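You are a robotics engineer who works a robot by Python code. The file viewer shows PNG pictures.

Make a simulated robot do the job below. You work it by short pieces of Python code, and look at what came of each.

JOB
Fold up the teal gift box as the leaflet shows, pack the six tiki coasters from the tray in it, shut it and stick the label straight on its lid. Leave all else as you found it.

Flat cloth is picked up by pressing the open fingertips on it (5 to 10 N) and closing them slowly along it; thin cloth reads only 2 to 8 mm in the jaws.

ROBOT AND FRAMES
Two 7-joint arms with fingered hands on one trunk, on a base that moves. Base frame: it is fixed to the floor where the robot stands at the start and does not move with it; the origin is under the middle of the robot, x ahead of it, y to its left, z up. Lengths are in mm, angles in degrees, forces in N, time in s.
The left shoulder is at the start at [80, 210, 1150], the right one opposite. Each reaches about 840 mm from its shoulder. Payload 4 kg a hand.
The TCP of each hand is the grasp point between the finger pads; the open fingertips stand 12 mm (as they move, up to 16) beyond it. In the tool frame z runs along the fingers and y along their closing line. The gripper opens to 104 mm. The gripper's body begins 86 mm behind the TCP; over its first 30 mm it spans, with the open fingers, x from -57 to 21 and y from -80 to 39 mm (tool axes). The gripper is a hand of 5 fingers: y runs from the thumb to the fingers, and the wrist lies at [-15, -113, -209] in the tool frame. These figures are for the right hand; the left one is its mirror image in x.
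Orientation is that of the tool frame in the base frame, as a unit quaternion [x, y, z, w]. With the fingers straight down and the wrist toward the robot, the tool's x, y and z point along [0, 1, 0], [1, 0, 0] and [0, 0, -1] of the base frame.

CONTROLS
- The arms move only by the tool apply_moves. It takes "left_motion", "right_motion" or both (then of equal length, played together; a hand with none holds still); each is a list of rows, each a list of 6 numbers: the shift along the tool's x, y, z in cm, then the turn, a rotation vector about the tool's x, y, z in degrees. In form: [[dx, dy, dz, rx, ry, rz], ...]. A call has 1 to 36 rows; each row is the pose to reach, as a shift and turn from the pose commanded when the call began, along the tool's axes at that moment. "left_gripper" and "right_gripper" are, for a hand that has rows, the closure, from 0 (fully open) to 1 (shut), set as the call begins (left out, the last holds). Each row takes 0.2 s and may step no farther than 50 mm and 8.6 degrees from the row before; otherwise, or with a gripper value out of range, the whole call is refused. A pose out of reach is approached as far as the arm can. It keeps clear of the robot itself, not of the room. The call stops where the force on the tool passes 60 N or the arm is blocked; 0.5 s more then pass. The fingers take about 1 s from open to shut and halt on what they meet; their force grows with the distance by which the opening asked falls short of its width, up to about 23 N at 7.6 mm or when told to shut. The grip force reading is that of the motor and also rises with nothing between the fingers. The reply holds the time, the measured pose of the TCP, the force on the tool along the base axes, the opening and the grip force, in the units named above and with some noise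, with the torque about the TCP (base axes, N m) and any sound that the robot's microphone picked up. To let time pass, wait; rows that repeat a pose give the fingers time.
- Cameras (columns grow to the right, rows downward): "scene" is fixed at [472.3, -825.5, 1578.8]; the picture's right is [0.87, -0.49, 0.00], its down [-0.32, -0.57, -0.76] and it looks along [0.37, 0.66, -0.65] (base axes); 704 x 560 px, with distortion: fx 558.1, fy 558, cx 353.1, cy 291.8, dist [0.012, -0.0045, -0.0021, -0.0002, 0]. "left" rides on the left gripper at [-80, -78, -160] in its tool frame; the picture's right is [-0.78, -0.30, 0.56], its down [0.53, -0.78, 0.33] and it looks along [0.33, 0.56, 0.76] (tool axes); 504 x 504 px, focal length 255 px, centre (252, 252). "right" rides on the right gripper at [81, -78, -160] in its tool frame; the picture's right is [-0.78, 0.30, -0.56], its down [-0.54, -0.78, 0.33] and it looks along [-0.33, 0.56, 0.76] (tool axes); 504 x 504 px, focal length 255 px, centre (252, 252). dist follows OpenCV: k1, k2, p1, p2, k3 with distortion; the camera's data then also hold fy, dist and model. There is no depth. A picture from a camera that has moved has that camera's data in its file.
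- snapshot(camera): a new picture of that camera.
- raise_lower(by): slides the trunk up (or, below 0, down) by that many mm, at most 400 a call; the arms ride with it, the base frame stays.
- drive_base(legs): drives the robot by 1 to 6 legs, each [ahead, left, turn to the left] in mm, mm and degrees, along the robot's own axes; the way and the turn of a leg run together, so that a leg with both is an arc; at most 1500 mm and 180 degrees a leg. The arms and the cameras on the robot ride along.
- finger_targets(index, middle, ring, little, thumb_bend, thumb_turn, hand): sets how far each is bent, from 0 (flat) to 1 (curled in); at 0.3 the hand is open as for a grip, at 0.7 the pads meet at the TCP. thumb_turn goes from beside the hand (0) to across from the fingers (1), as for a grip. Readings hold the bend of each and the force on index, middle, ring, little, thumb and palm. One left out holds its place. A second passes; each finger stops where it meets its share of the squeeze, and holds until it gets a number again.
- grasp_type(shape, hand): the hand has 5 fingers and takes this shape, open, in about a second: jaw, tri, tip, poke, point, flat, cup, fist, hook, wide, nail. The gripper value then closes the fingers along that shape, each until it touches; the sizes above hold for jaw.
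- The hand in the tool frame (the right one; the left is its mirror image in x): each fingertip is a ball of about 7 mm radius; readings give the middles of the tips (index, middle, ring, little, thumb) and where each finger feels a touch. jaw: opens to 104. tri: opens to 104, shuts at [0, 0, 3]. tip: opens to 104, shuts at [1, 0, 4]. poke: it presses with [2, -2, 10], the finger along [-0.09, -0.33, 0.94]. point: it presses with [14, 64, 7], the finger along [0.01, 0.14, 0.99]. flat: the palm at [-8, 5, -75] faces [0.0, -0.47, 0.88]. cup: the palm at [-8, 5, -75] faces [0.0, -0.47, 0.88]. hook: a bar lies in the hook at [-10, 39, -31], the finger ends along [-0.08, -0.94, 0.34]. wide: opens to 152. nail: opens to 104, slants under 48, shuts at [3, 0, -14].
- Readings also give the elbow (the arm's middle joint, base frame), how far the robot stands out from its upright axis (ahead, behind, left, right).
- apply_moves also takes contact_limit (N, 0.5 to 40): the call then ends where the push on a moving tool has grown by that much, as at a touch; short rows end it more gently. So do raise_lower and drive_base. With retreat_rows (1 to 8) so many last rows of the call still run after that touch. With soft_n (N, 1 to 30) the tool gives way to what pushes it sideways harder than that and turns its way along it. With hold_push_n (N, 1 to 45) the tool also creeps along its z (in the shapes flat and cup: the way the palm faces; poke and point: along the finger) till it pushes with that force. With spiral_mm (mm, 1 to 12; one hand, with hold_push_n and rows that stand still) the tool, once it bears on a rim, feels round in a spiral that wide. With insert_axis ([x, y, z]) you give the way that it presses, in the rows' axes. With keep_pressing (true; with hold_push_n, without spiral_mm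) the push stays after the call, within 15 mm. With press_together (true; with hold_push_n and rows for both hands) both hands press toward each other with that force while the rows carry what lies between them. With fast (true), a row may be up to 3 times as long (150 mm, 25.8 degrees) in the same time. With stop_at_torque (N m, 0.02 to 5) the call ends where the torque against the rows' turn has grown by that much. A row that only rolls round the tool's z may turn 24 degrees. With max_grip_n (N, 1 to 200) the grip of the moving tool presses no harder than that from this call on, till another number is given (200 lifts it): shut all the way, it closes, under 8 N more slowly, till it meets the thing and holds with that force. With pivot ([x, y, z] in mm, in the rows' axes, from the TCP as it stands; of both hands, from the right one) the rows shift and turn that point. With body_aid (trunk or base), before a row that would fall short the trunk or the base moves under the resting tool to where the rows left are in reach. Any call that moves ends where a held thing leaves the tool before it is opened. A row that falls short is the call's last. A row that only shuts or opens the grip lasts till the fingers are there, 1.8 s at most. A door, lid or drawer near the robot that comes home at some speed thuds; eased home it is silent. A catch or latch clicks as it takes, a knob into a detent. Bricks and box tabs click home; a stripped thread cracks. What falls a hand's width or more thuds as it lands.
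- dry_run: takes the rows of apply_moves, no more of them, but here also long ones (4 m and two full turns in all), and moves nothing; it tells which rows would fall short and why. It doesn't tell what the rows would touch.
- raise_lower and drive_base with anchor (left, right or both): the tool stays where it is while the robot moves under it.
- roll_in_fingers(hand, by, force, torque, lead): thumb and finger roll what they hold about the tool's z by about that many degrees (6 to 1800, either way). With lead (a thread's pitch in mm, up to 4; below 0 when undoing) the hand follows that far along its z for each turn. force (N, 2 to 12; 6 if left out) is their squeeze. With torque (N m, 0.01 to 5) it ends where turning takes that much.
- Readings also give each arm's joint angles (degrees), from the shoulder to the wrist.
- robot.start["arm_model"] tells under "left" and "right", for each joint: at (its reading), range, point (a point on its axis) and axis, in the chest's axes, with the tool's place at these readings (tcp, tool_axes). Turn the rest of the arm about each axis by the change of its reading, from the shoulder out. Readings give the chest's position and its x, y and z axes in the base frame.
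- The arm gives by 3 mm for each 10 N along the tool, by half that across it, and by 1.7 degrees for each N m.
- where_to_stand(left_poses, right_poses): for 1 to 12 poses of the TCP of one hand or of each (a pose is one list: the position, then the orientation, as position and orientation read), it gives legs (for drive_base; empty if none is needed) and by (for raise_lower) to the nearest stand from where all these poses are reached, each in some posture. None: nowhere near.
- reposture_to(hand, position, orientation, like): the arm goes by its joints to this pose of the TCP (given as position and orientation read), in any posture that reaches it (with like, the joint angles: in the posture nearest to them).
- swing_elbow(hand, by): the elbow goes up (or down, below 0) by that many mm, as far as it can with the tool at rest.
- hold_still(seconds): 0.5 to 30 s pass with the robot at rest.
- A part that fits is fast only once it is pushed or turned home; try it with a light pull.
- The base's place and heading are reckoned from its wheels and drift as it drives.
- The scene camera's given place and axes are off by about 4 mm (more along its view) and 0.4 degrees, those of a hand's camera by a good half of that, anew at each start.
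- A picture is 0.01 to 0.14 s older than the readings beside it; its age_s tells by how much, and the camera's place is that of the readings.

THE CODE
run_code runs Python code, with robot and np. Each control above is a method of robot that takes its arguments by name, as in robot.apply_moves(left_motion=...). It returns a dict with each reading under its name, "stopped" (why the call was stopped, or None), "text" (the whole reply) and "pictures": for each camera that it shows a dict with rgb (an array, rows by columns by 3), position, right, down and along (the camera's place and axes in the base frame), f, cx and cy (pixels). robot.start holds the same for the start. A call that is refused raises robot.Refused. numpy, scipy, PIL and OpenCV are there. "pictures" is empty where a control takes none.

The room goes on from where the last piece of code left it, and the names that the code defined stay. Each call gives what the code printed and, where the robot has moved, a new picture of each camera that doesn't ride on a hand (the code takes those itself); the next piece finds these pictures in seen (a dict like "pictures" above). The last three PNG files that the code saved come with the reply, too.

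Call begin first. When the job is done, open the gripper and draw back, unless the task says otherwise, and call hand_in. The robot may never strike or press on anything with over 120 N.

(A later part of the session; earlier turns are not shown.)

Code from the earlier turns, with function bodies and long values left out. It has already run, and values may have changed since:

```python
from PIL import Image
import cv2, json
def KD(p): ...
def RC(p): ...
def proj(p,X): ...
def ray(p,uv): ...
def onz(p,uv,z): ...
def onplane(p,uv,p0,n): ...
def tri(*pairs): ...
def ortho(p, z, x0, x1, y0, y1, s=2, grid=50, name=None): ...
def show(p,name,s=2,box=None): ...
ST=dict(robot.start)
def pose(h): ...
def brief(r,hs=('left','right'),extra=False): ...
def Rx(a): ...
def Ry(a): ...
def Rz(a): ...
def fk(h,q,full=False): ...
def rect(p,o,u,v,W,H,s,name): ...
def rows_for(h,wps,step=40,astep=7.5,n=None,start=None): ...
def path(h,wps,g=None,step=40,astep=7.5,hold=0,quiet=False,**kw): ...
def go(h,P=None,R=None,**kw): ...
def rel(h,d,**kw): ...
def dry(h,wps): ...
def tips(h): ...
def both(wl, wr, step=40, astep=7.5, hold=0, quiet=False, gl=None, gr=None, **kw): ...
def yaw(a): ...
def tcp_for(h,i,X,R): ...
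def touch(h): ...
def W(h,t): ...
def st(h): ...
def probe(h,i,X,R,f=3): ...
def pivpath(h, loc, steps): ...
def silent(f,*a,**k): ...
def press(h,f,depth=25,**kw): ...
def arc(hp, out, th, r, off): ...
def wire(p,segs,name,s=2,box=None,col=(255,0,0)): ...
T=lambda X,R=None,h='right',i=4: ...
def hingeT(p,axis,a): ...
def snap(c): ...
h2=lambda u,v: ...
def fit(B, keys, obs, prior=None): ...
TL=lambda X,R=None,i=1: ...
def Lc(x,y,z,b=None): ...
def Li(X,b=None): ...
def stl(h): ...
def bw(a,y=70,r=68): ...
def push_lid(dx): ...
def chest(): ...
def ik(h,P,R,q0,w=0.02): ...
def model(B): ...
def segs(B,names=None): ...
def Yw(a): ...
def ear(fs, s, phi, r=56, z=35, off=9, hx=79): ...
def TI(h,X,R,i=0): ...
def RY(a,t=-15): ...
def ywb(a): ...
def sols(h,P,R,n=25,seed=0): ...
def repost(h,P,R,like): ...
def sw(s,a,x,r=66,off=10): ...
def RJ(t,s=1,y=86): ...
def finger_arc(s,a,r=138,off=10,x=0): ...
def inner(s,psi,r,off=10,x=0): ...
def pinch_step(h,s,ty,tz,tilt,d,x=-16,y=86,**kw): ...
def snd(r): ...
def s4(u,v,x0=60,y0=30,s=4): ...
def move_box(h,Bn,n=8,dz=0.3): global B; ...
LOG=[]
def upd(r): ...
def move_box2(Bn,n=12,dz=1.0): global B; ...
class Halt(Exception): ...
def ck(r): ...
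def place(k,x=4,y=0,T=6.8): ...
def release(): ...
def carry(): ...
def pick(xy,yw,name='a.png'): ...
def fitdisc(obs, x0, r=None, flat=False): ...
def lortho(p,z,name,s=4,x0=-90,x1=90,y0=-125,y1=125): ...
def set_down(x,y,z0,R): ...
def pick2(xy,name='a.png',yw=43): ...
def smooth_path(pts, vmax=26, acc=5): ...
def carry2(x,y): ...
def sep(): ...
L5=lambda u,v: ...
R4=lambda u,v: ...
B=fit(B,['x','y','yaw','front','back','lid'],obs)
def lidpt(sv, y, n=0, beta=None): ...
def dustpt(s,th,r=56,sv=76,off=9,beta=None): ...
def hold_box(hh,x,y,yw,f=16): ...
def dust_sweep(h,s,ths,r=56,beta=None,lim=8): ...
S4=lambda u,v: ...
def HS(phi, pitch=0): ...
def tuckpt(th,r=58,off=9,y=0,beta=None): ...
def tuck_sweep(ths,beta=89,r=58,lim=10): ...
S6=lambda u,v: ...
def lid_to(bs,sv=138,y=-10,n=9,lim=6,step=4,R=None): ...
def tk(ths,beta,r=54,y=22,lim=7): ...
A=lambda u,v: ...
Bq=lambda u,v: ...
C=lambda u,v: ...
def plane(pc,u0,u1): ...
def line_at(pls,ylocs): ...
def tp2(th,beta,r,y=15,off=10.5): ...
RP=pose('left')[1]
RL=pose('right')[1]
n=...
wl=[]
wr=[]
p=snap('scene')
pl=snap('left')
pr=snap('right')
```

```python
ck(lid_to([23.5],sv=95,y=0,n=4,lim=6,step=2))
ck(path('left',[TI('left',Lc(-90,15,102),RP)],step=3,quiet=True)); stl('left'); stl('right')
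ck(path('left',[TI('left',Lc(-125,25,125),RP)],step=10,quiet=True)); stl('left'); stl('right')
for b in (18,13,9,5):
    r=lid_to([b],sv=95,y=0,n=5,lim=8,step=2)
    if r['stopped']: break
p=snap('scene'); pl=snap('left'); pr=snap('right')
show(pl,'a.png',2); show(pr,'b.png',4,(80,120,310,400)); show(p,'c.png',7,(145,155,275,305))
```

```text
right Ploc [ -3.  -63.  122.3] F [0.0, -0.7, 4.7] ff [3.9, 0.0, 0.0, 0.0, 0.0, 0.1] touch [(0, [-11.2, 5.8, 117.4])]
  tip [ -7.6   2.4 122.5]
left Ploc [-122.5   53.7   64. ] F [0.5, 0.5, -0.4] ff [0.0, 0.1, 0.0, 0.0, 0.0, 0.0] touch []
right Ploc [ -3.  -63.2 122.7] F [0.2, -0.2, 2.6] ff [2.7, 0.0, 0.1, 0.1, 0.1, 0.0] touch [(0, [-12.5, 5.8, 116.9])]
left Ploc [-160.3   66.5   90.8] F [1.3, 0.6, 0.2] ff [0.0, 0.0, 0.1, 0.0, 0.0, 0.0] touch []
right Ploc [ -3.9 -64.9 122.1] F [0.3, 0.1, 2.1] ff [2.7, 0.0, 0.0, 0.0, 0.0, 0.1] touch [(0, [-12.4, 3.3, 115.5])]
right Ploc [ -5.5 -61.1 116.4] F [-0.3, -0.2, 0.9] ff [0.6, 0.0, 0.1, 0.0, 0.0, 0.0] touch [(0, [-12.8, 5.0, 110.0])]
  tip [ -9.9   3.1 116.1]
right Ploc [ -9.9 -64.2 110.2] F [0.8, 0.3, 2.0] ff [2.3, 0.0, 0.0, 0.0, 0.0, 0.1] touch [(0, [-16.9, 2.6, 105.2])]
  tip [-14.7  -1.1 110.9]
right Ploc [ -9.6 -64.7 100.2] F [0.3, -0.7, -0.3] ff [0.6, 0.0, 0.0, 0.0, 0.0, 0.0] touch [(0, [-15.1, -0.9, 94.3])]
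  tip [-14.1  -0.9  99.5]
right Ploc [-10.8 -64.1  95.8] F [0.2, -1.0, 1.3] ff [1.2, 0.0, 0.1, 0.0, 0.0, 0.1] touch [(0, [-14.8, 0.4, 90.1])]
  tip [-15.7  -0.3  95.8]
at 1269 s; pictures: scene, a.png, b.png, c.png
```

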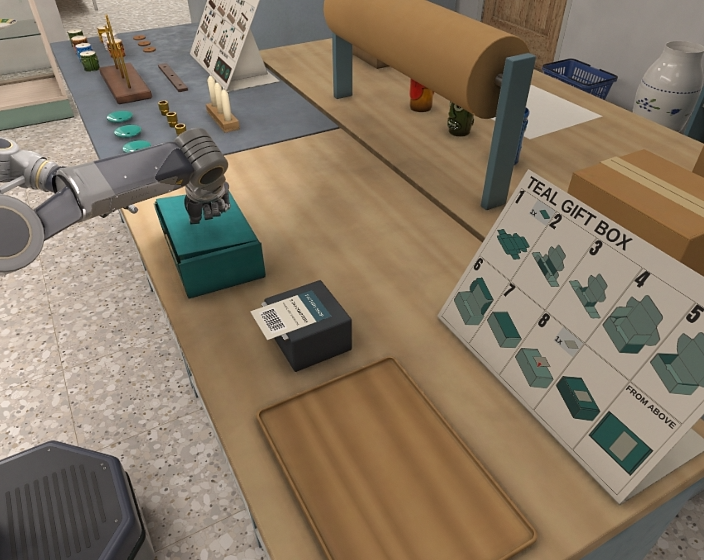

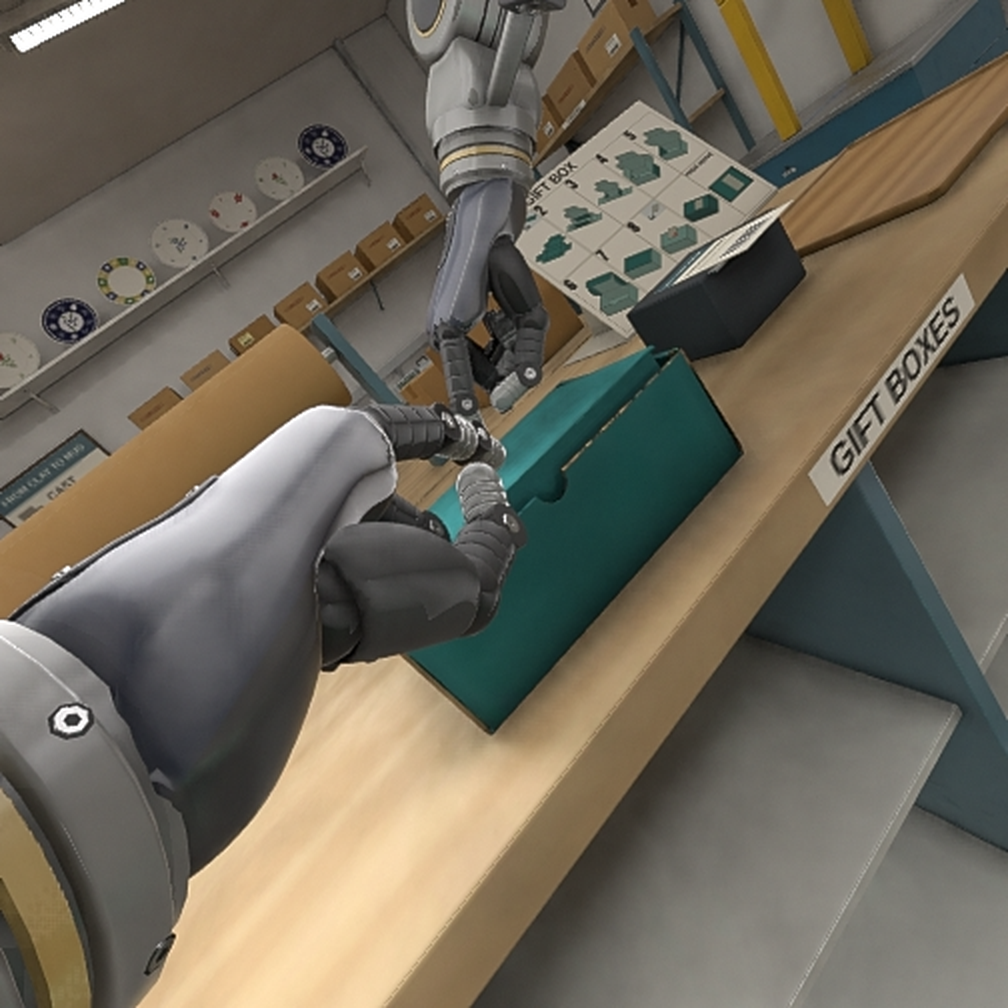

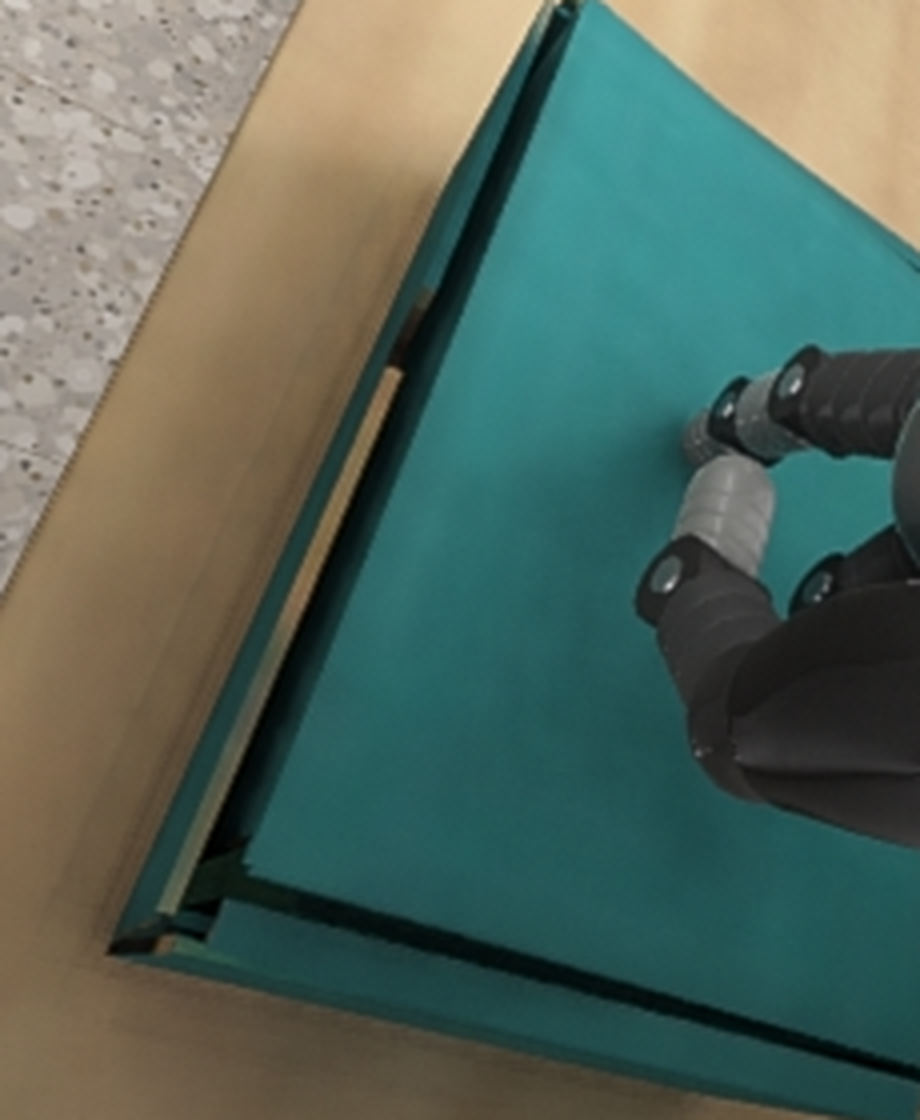

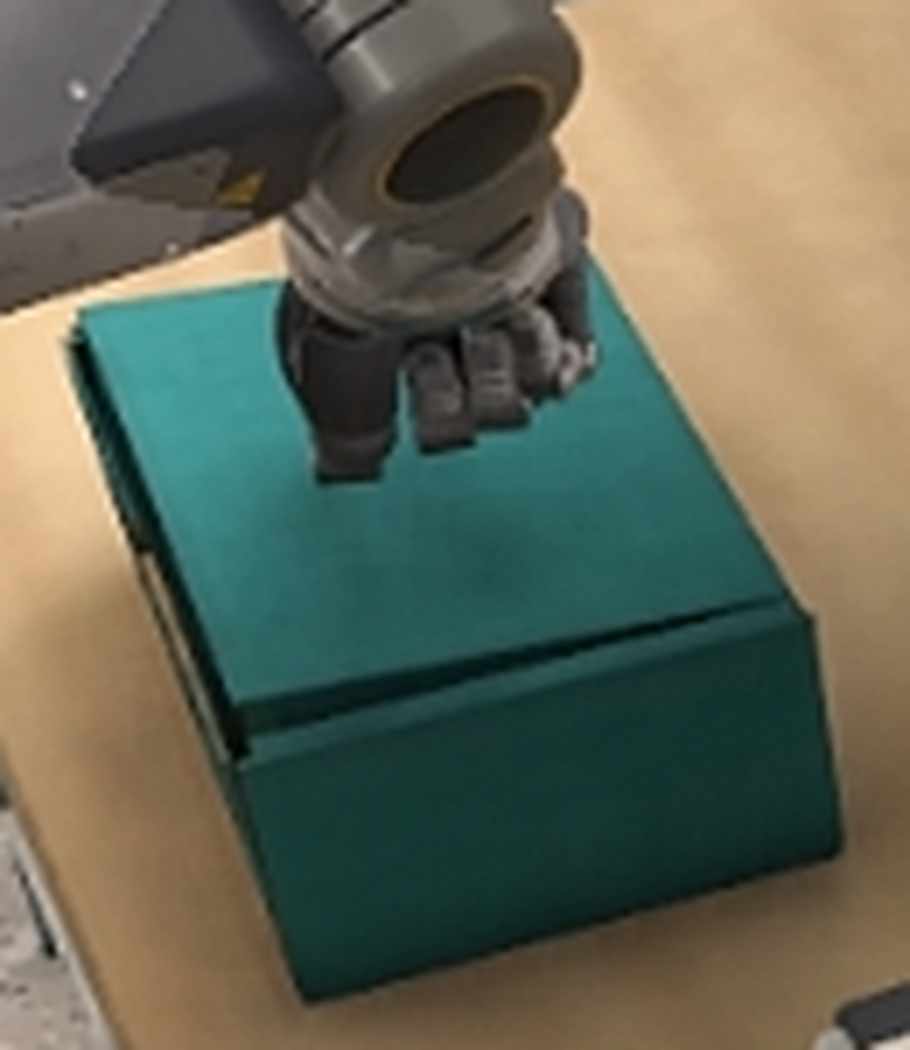

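```python
ck(path('right',[TI('right',Lc(-16,0,108),RL)],step=4,quiet=True,hold=1)); stl('right')
ck(path('right',[TI('right',Lc(-55,0,112),RL)],step=10,quiet=True)); stl('right')
for z in (100,96,93,90,88,86,84):
    r=silent(path,'right',[TI('right',Lc(-55,0,z),RL)],step=2,contact_limit=7,quiet=True,hold=2); stl('right'); print(z,Li(tips('right'))[0],r['stopped'],r.get('heard'))
    if r['stopped'] or ST['right_finger forces'][0]>6: break
p=snap('scene'); pl=snap('left'); pr=snap('right')
show(pl,'a.png',2); show(pr,'b.png',2); show(p,'c.png',7,(145,155,275,305))
```

```text
right Ploc [-11.9 -64.3 108.1] F [0.8, 0.4, 0.4] ff [0.0, 0.0, 0.0, 0.0, 0.0, 0.0] touch []
right Ploc [-50.4 -65.4 113.3] F [-0.1, -0.1, -0.3] ff [0.0, 0.0, 0.0, 0.0, 0.0, 0.0] touch []
right Ploc [-48.4 -62.2  99.9] F [-0.5, -0.5, 0.7] ff [0.2, 0.0, 0.0, 0.0, 0.0, 0.1] touch [(0, [-53.0, 1.0, 92.6])]
100 [-53.4   2.   99.3] None None
right Ploc [-50.6 -64.8  97.2] F [0.2, 0.0, 0.2] ff [1.1, 0.1, 0.1, 0.0, 0.0, 0.1] touch [(0, [-55.3, 0.6, 92.0])]
96 [-55.4   0.2  97.7] None None
right Ploc [-50.5 -65.3  94.7] F [-1.0, -0.1, 1.0] ff [1.2, 0.1, 0.0, 0.0, 0.0, 0.1] touch [(0, [-55.5, -1.1, 88.6])]
93 [-55.   -1.1  94.2] None None
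right Ploc [-50.5 -63.4  88.8] F [-0.4, 0.4, 1.5] ff [0.9, 0.1, 0.1, 0.0, 0.1, 0.0] touch [(0, [-55.9, -0.3, 82.4])]
90 [-55.6   0.1  88.8] None None
right Ploc [-49.8 -64.   88. ] F [-0.6, -1.0, 0.9] ff [1.0, 0.1, 0.1, 0.1, 0.1, 0.0] touch [(0, [-55.1, -1.4, 81.7])]
88 [-54.3  -0.1  86.8] None None
right Ploc [-51.5 -62.4  86. ] F [0.3, -0.4, -0.2] ff [0.0, 0.0, 0.0, 0.1, 0.1, 0.1] touch []
86 [-55.4   2.6  86.3] None None
right Ploc [-50.2 -66.4  85.1] F [0.1, 1.3, 2.3] ff [1.1, 0.0, 0.0, 0.0, 0.1, 0.0] touch [(0, [-55.0, -2.7, 80.6])]
84 [-54.   -1.4  85.8] None None
at 1280 s; pictures: scene, a.png, b.png, c.png
```

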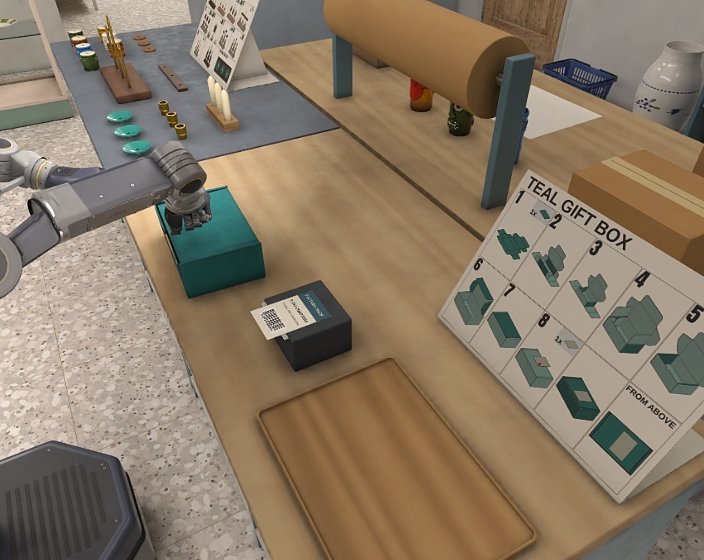

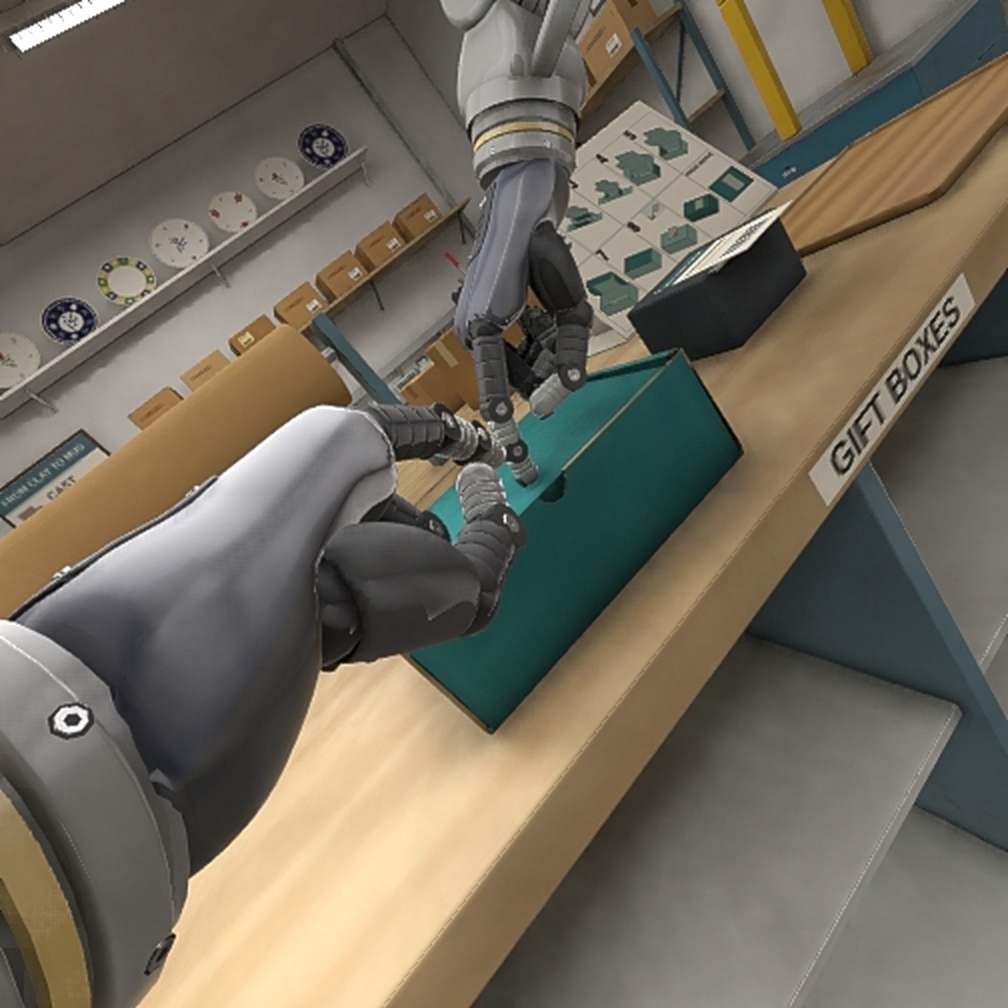

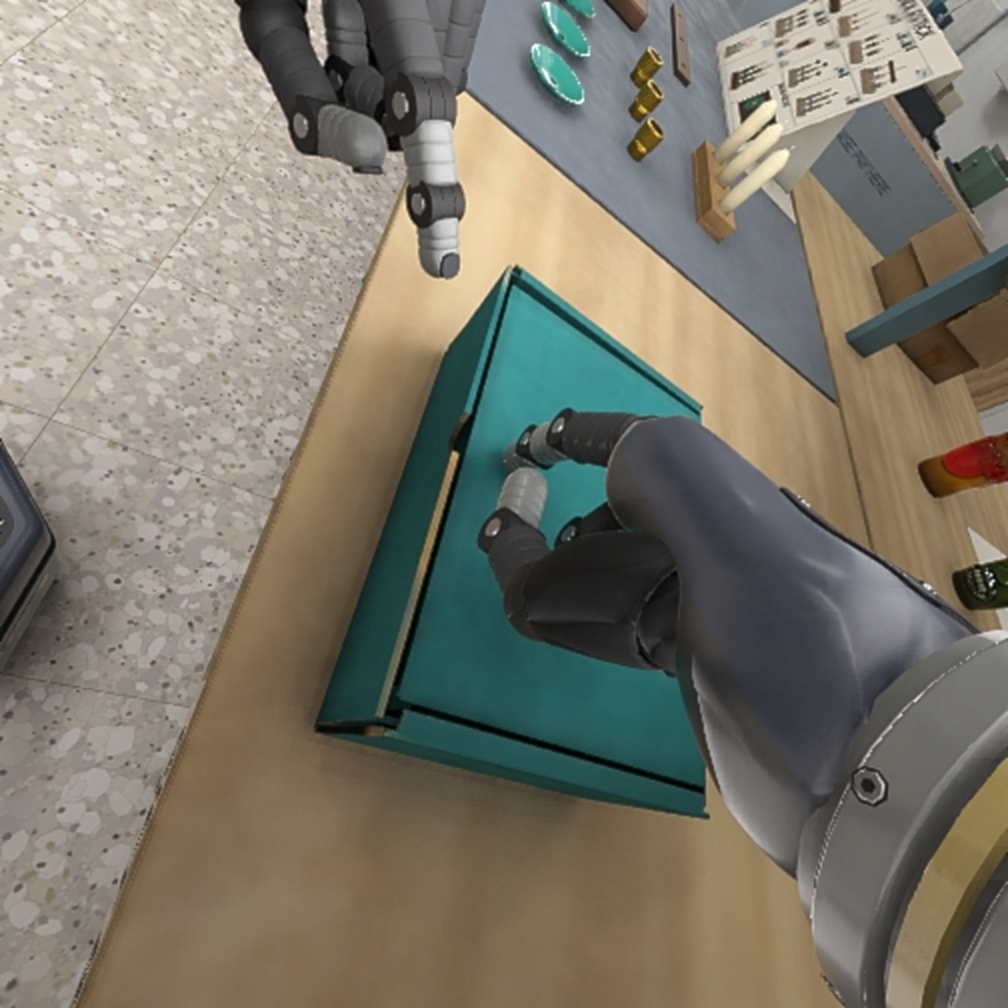

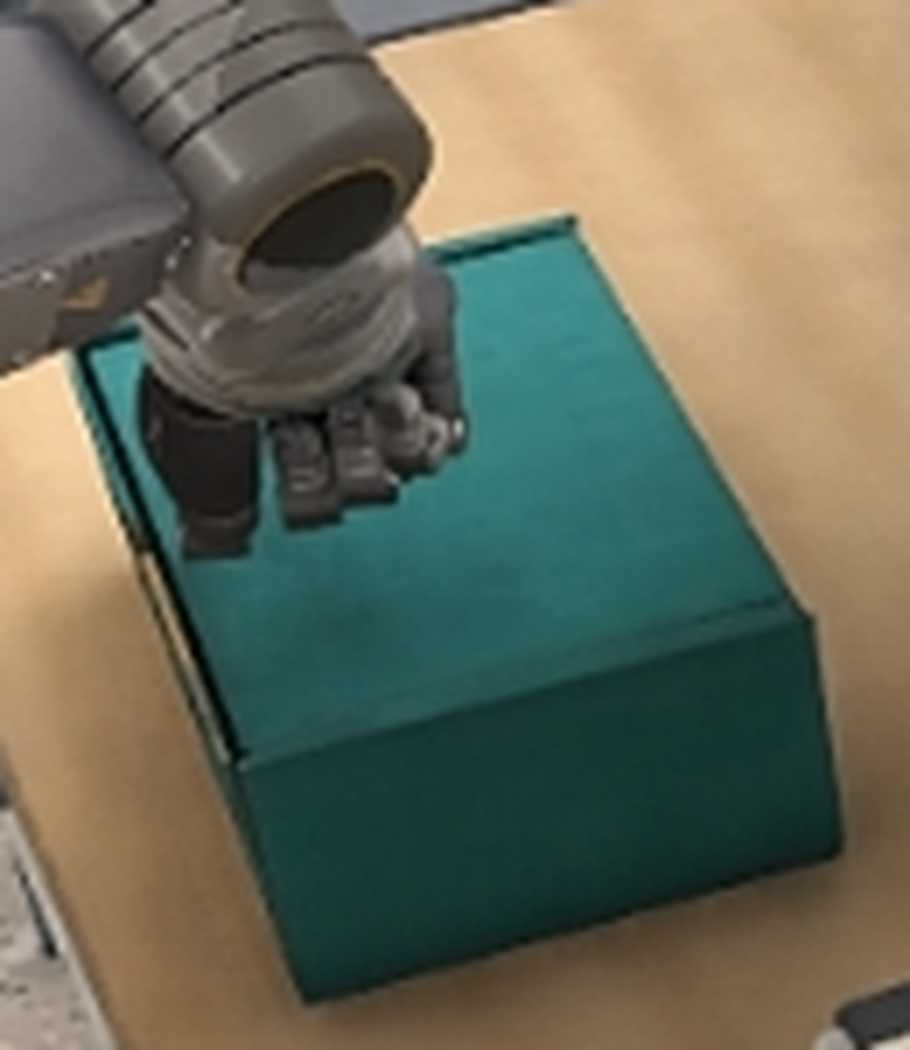

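```python
for z in (82.5,81,79.5):
    r=silent(path,'right',[TI('right',Lc(-55,0,z),RL)],step=1.5,contact_limit=6,quiet=True,hold=2); stl('right'); print(z,Li(tips('right'))[0],r['stopped'],r.get('heard'))
    if r['stopped'] or ST['right_finger forces'][0]>3: break
ck(path('right',[TI('right',Lc(-55,0,100),RL)],step=4,quiet=True))
ck(path('right',[TI('right',Lc(-30,-60,200),Yw(50))],step=20,quiet=True))
ck(path('left',[TI('left',Lc(-130,90,200),RP)],step=20,quiet=True))
upd(robot.hold_still(seconds=3))
p=snap('scene'); pl=snap('left'); pr=snap('right')
show(pl,'a.png',2); show(pr,'b.png',2); show(p,'c.png',7,(145,155,275,305)); print(LOG[-3:])
```

```text
right Ploc [-50.7 -65.8  83.3] F [-0.2, 0.2, 3.5] ff [3.0, 0.0, 0.0, 0.0, 0.0, 0.0] touch [(0, [-53.8, -0.4, 77.8])]
82.5 [-55.3  -1.9  84.5] None None
right Ploc [-49.2 -64.3  83. ] F [0.3, -1.4, 2.3] ff [2.4, 0.0, 0.0, 0.0, 0.0, 0.0] touch [(0, [-54.5, -1.2, 78.6])]
81 [-53.9  -1.3  82.3] stopped in row 4 (right hand): the force on the tool changed by as much as was asked; the commanded pose now lies on the row's line, as far along as the tool got None
[(697.0, 'heard: click, click'), (708.6, 'heard: click, click')]
at 1290 s; pictures: scene, a.png, b.png, c.png
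```

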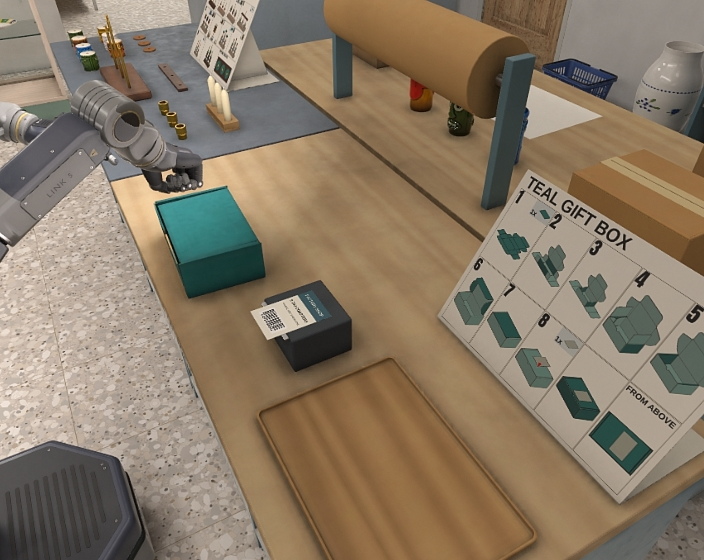

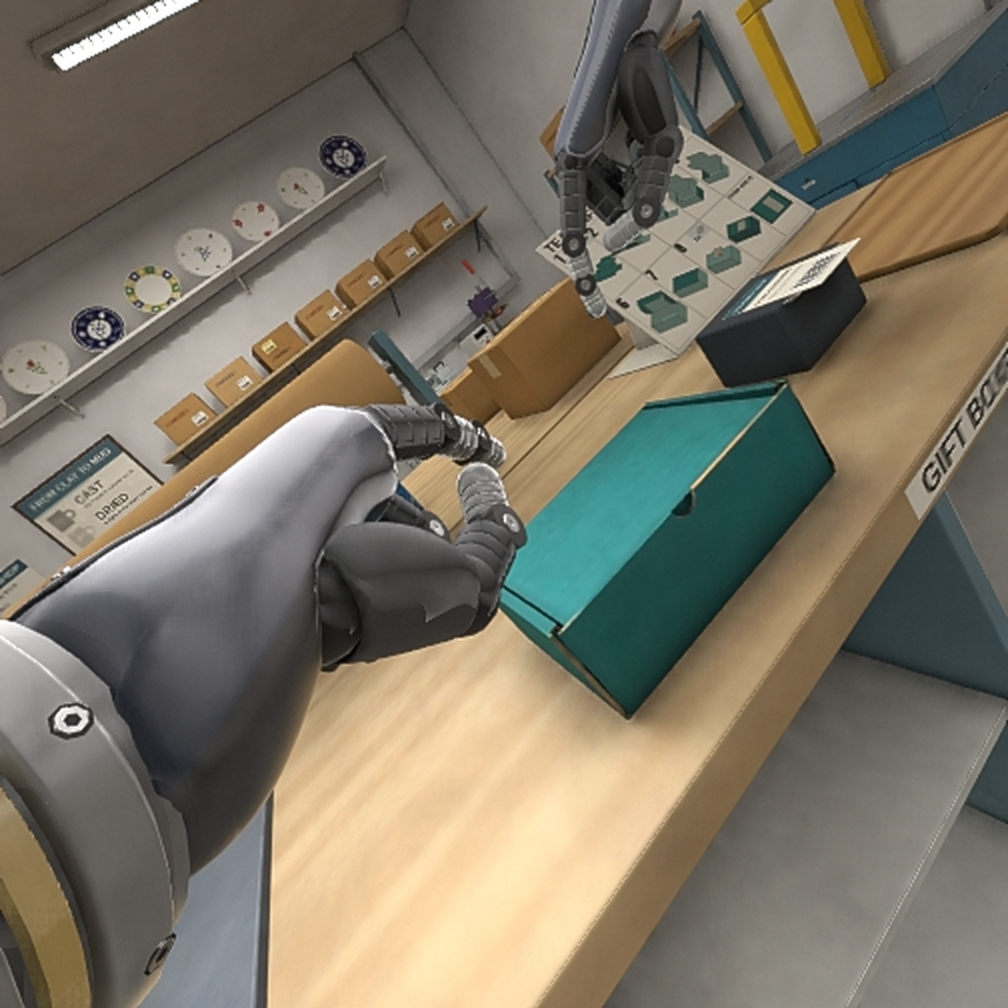

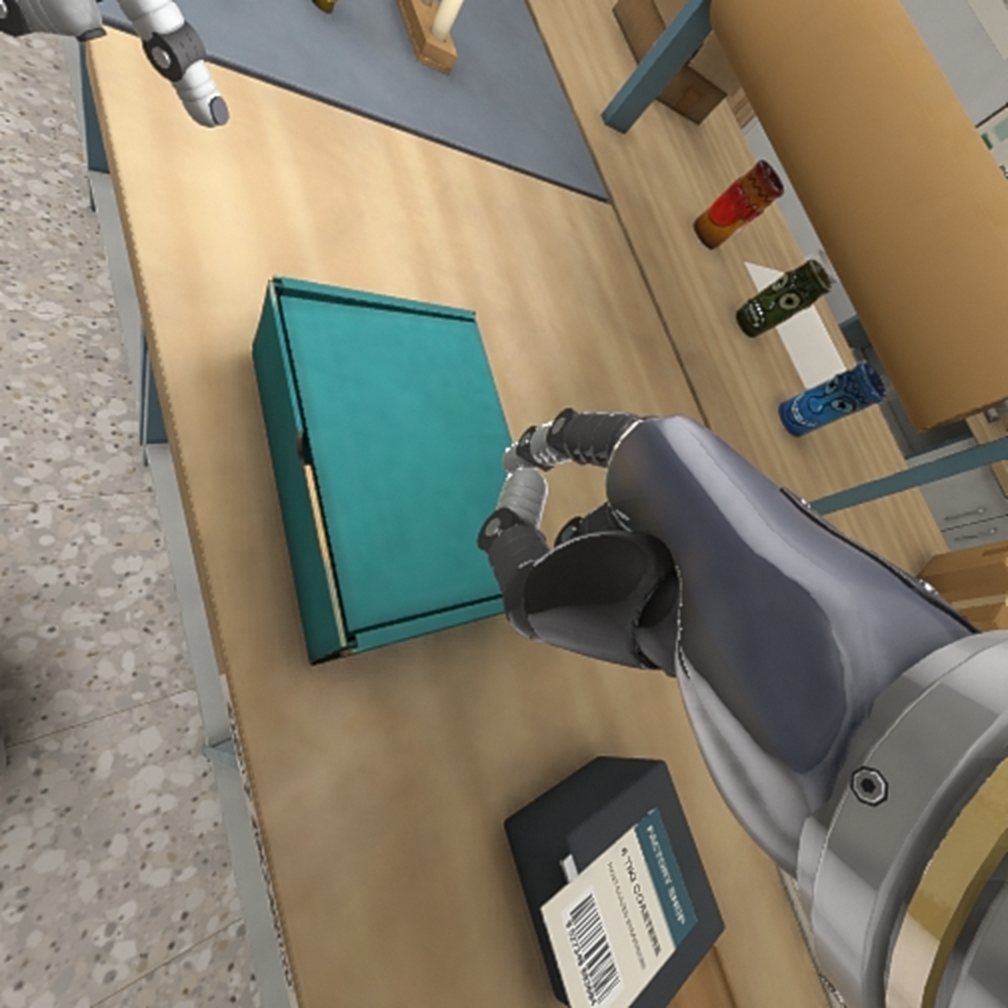

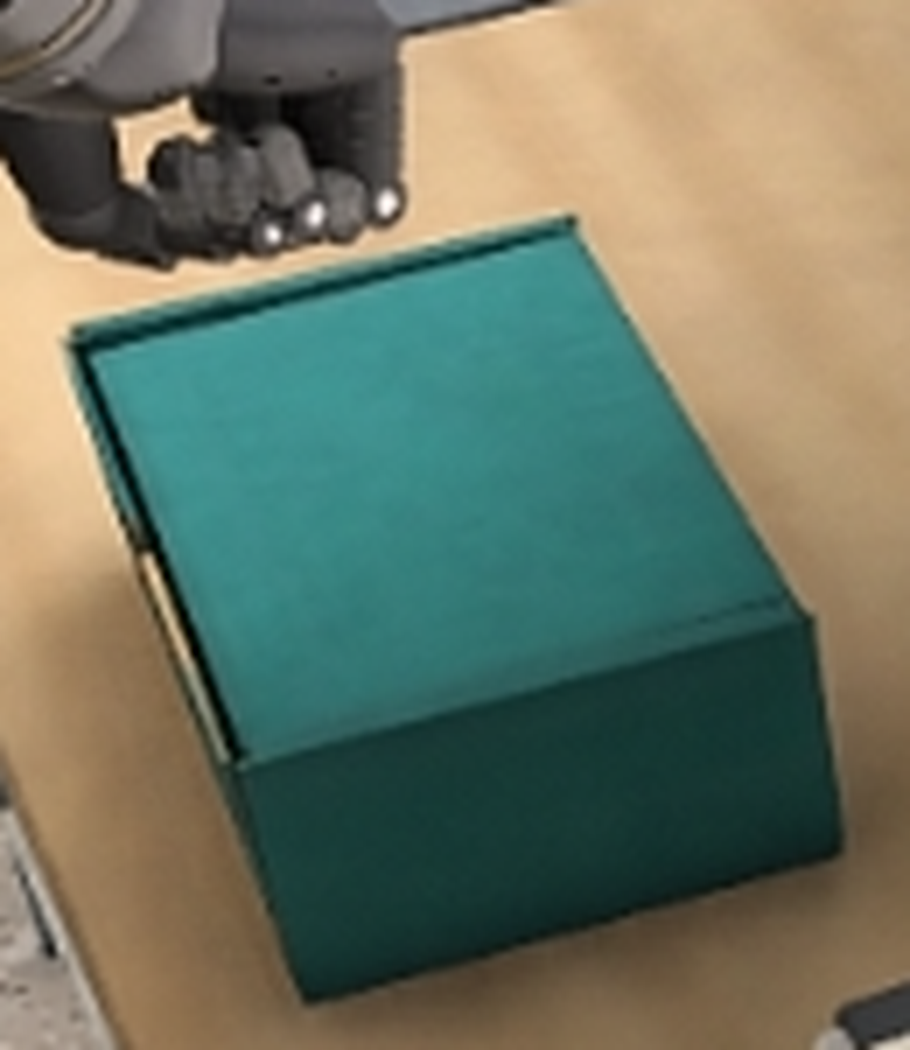

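```python
ps=[snap('scene') for _ in range(6)]
avg=dict(ps[0]); avg['rgb']=np.mean([q['rgb'].astype(float) for q in ps],0).round().astype(np.uint8)
show(avg,'a.png',6,(500,320,690,490)); show(avg,'b.png',8,(240,270,365,380))
```

```text
at 1290 s; pictures: a.png, b.png
```

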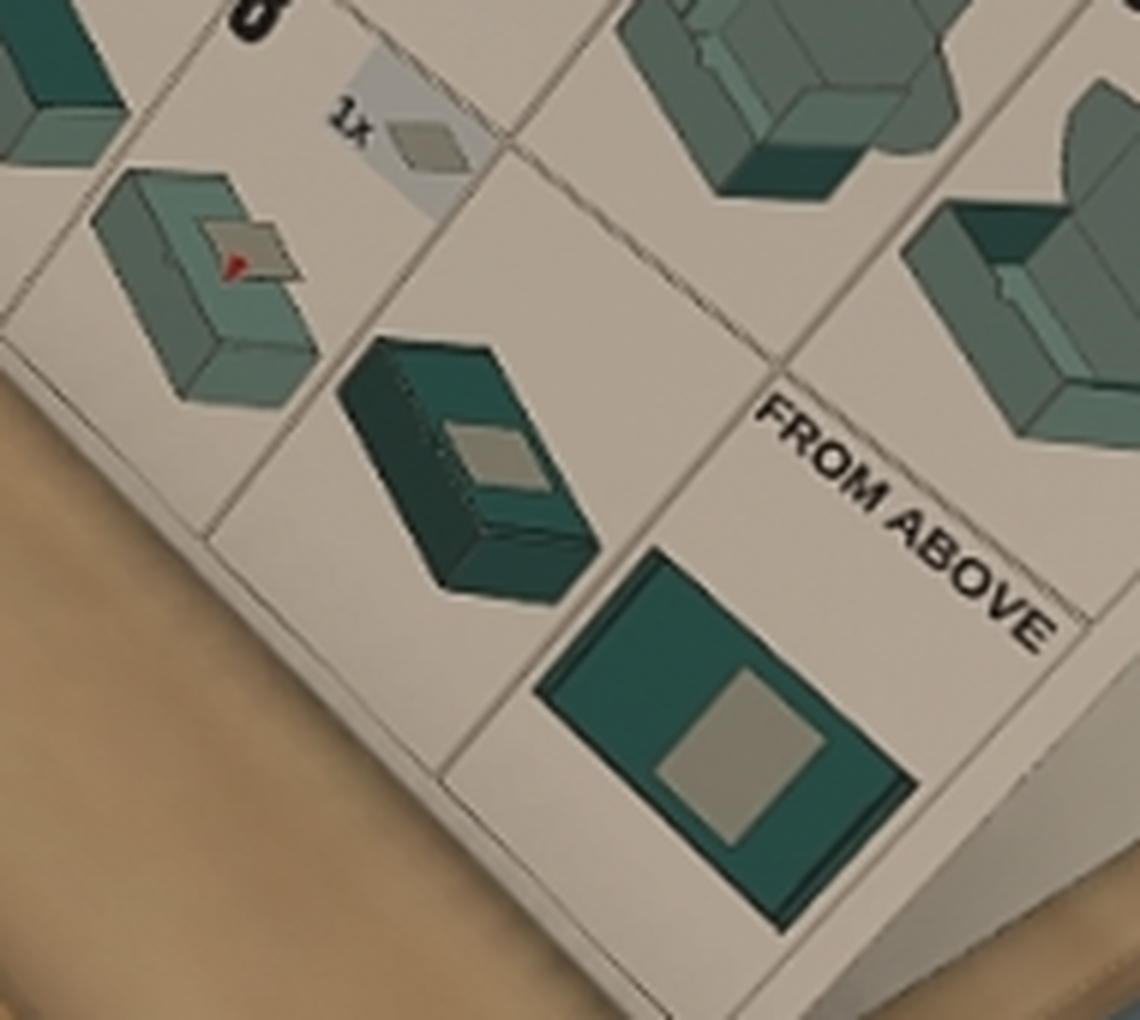

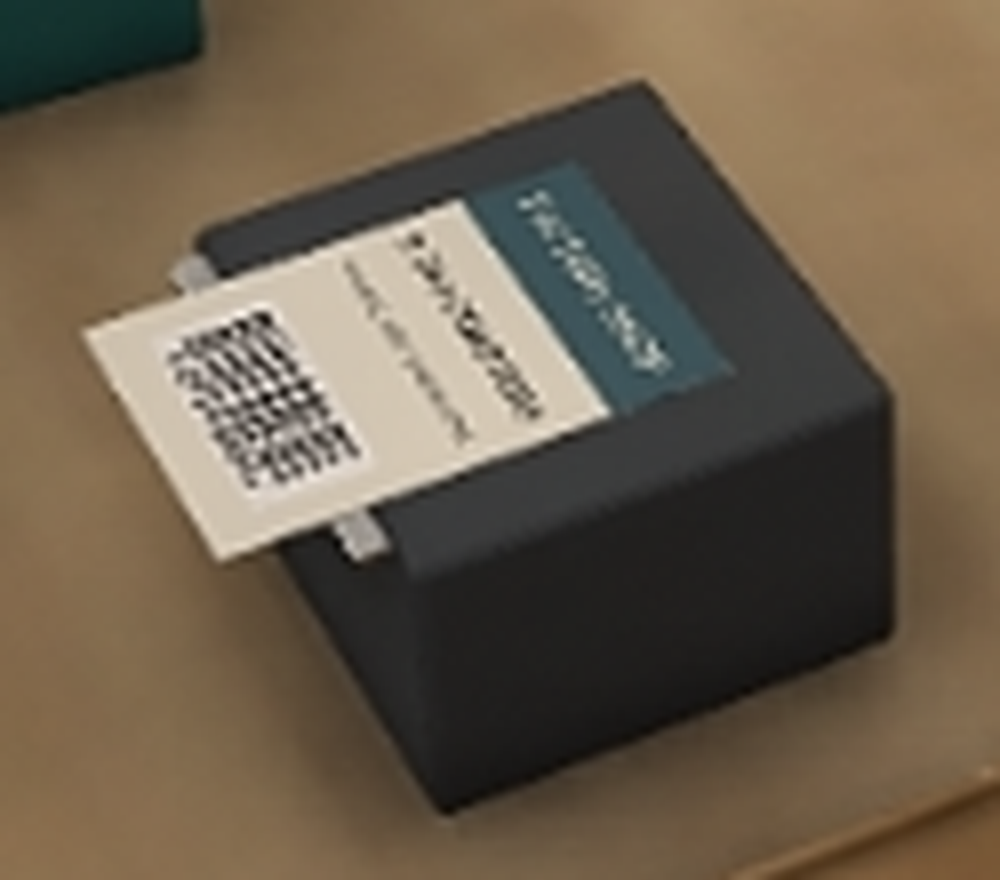

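```python
L=lambda u,v:s4(u,v,500,320,6)
src=np.float32([L(654,546),L(919,783),L(783,935),L(533,691)])  # back-left, back-right, front-right, front-left
dst=np.float32([[0,0],[242,0],[242,161],[0,161]])
Hm=cv2.getPerspectiveTransform(src,dst)
lab=np.float32([L(748,666),L(827,738),L(731,848),L(654,771)])
q=cv2.perspectiveTransform(lab[None],Hm)[0]; print(q.round(1),q.mean(0)-[121,80.5])
S=np.array([[4,0,80],[0,4,80],[0,0,1.]])
Image.fromarray(cv2.warpPerspective(avg['rgb'],S@Hm,(1130,800),flags=cv2.INTER_CUBIC)).save('a.png')
# move right hand for a look at the label
ck(path('right',[TI('right',Lc(40,-260,230),Yw(40))],step=25,quiet=True))
pr=snap('right'); show(pr,'b.png',2); print(ST['right_joint angles'])
```

```text
[[106.5  21.7]
 [178.5  22. ]
 [178.8 139.7]
 [104.5 138.1]] [21.0526123  -0.11448669]
[44.6, 43.9, -35.2, 76.5, 49.8, -84.5, -39.4]
at 1293 s; pictures: scene, a.png, b.png
```

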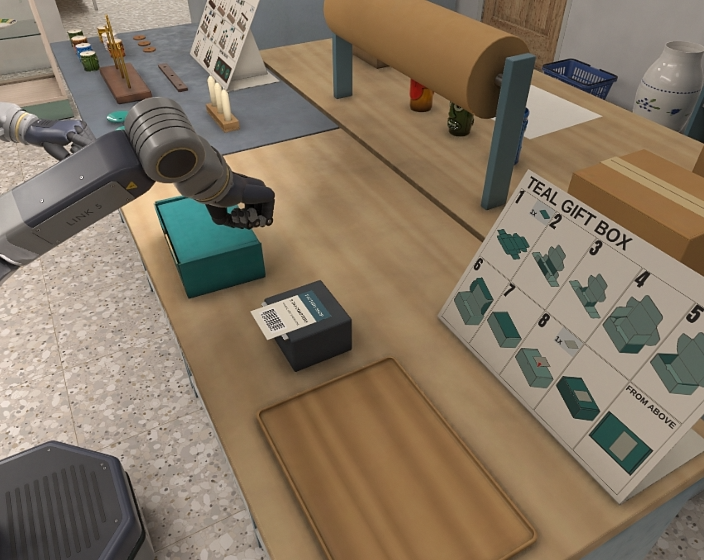

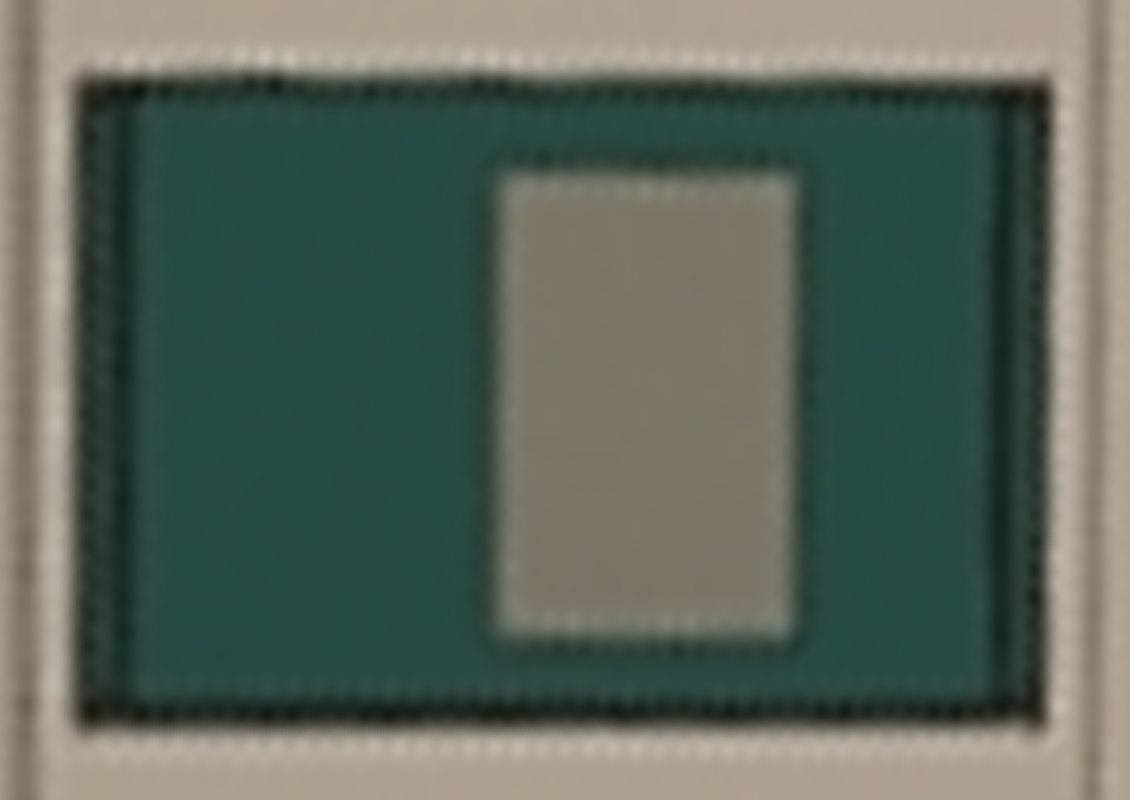

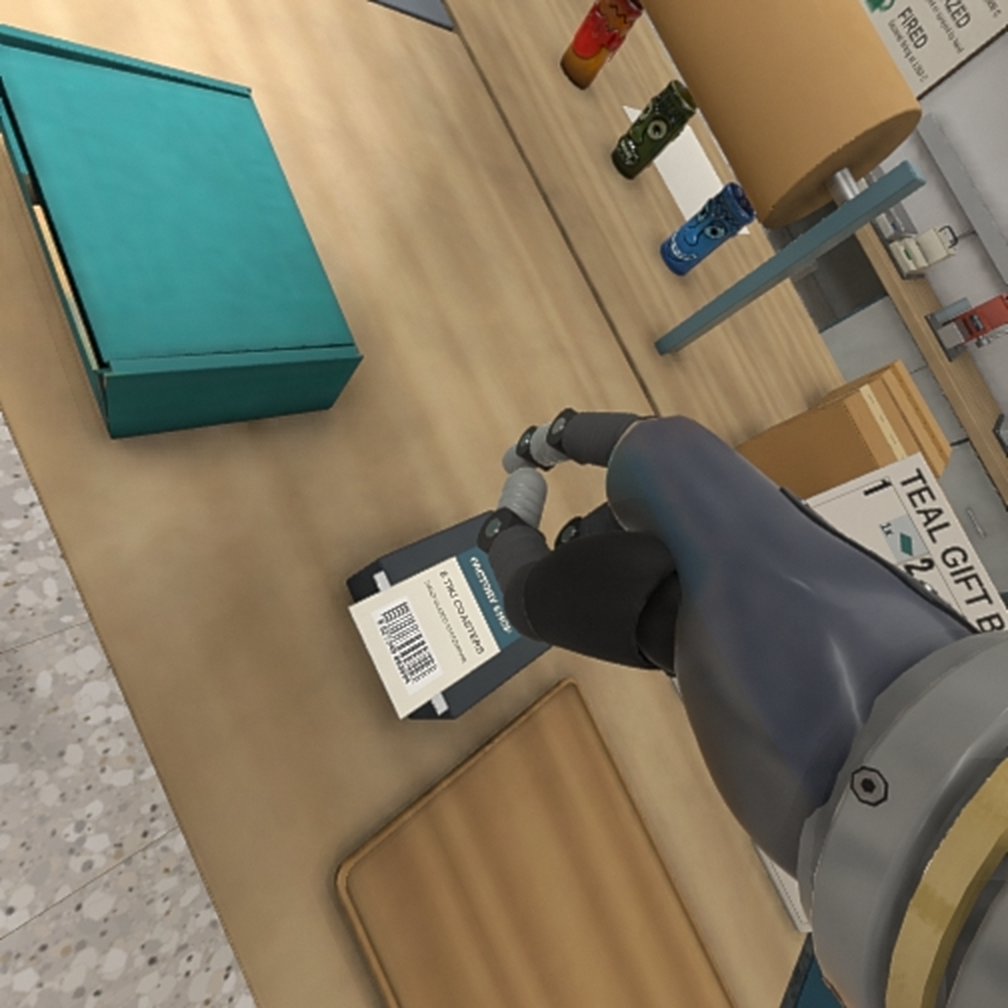

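```python
v1=pr
ck(path('right',[TI('right',np.array([790,-230,1060]),Yw(40))],step=25,quiet=True)); v2=snap('right')
ck(path('right',[TI('right',np.array([690,-280,1040]),Yw(30)@Rx(-15))],step=25,quiet=True)); v3=snap('right')
show(v1,'a.png',6,(150,240,300,380)); show(v2,'b.png',2); show(v3,'c.png',2); print(ST['right_joint angles'])
```

```text
[57.3, 40.8, -24.1, 55.3, 63.5, -71.5, -70.5]
at 1297 s; pictures: scene, a.png, b.png, c.png
```

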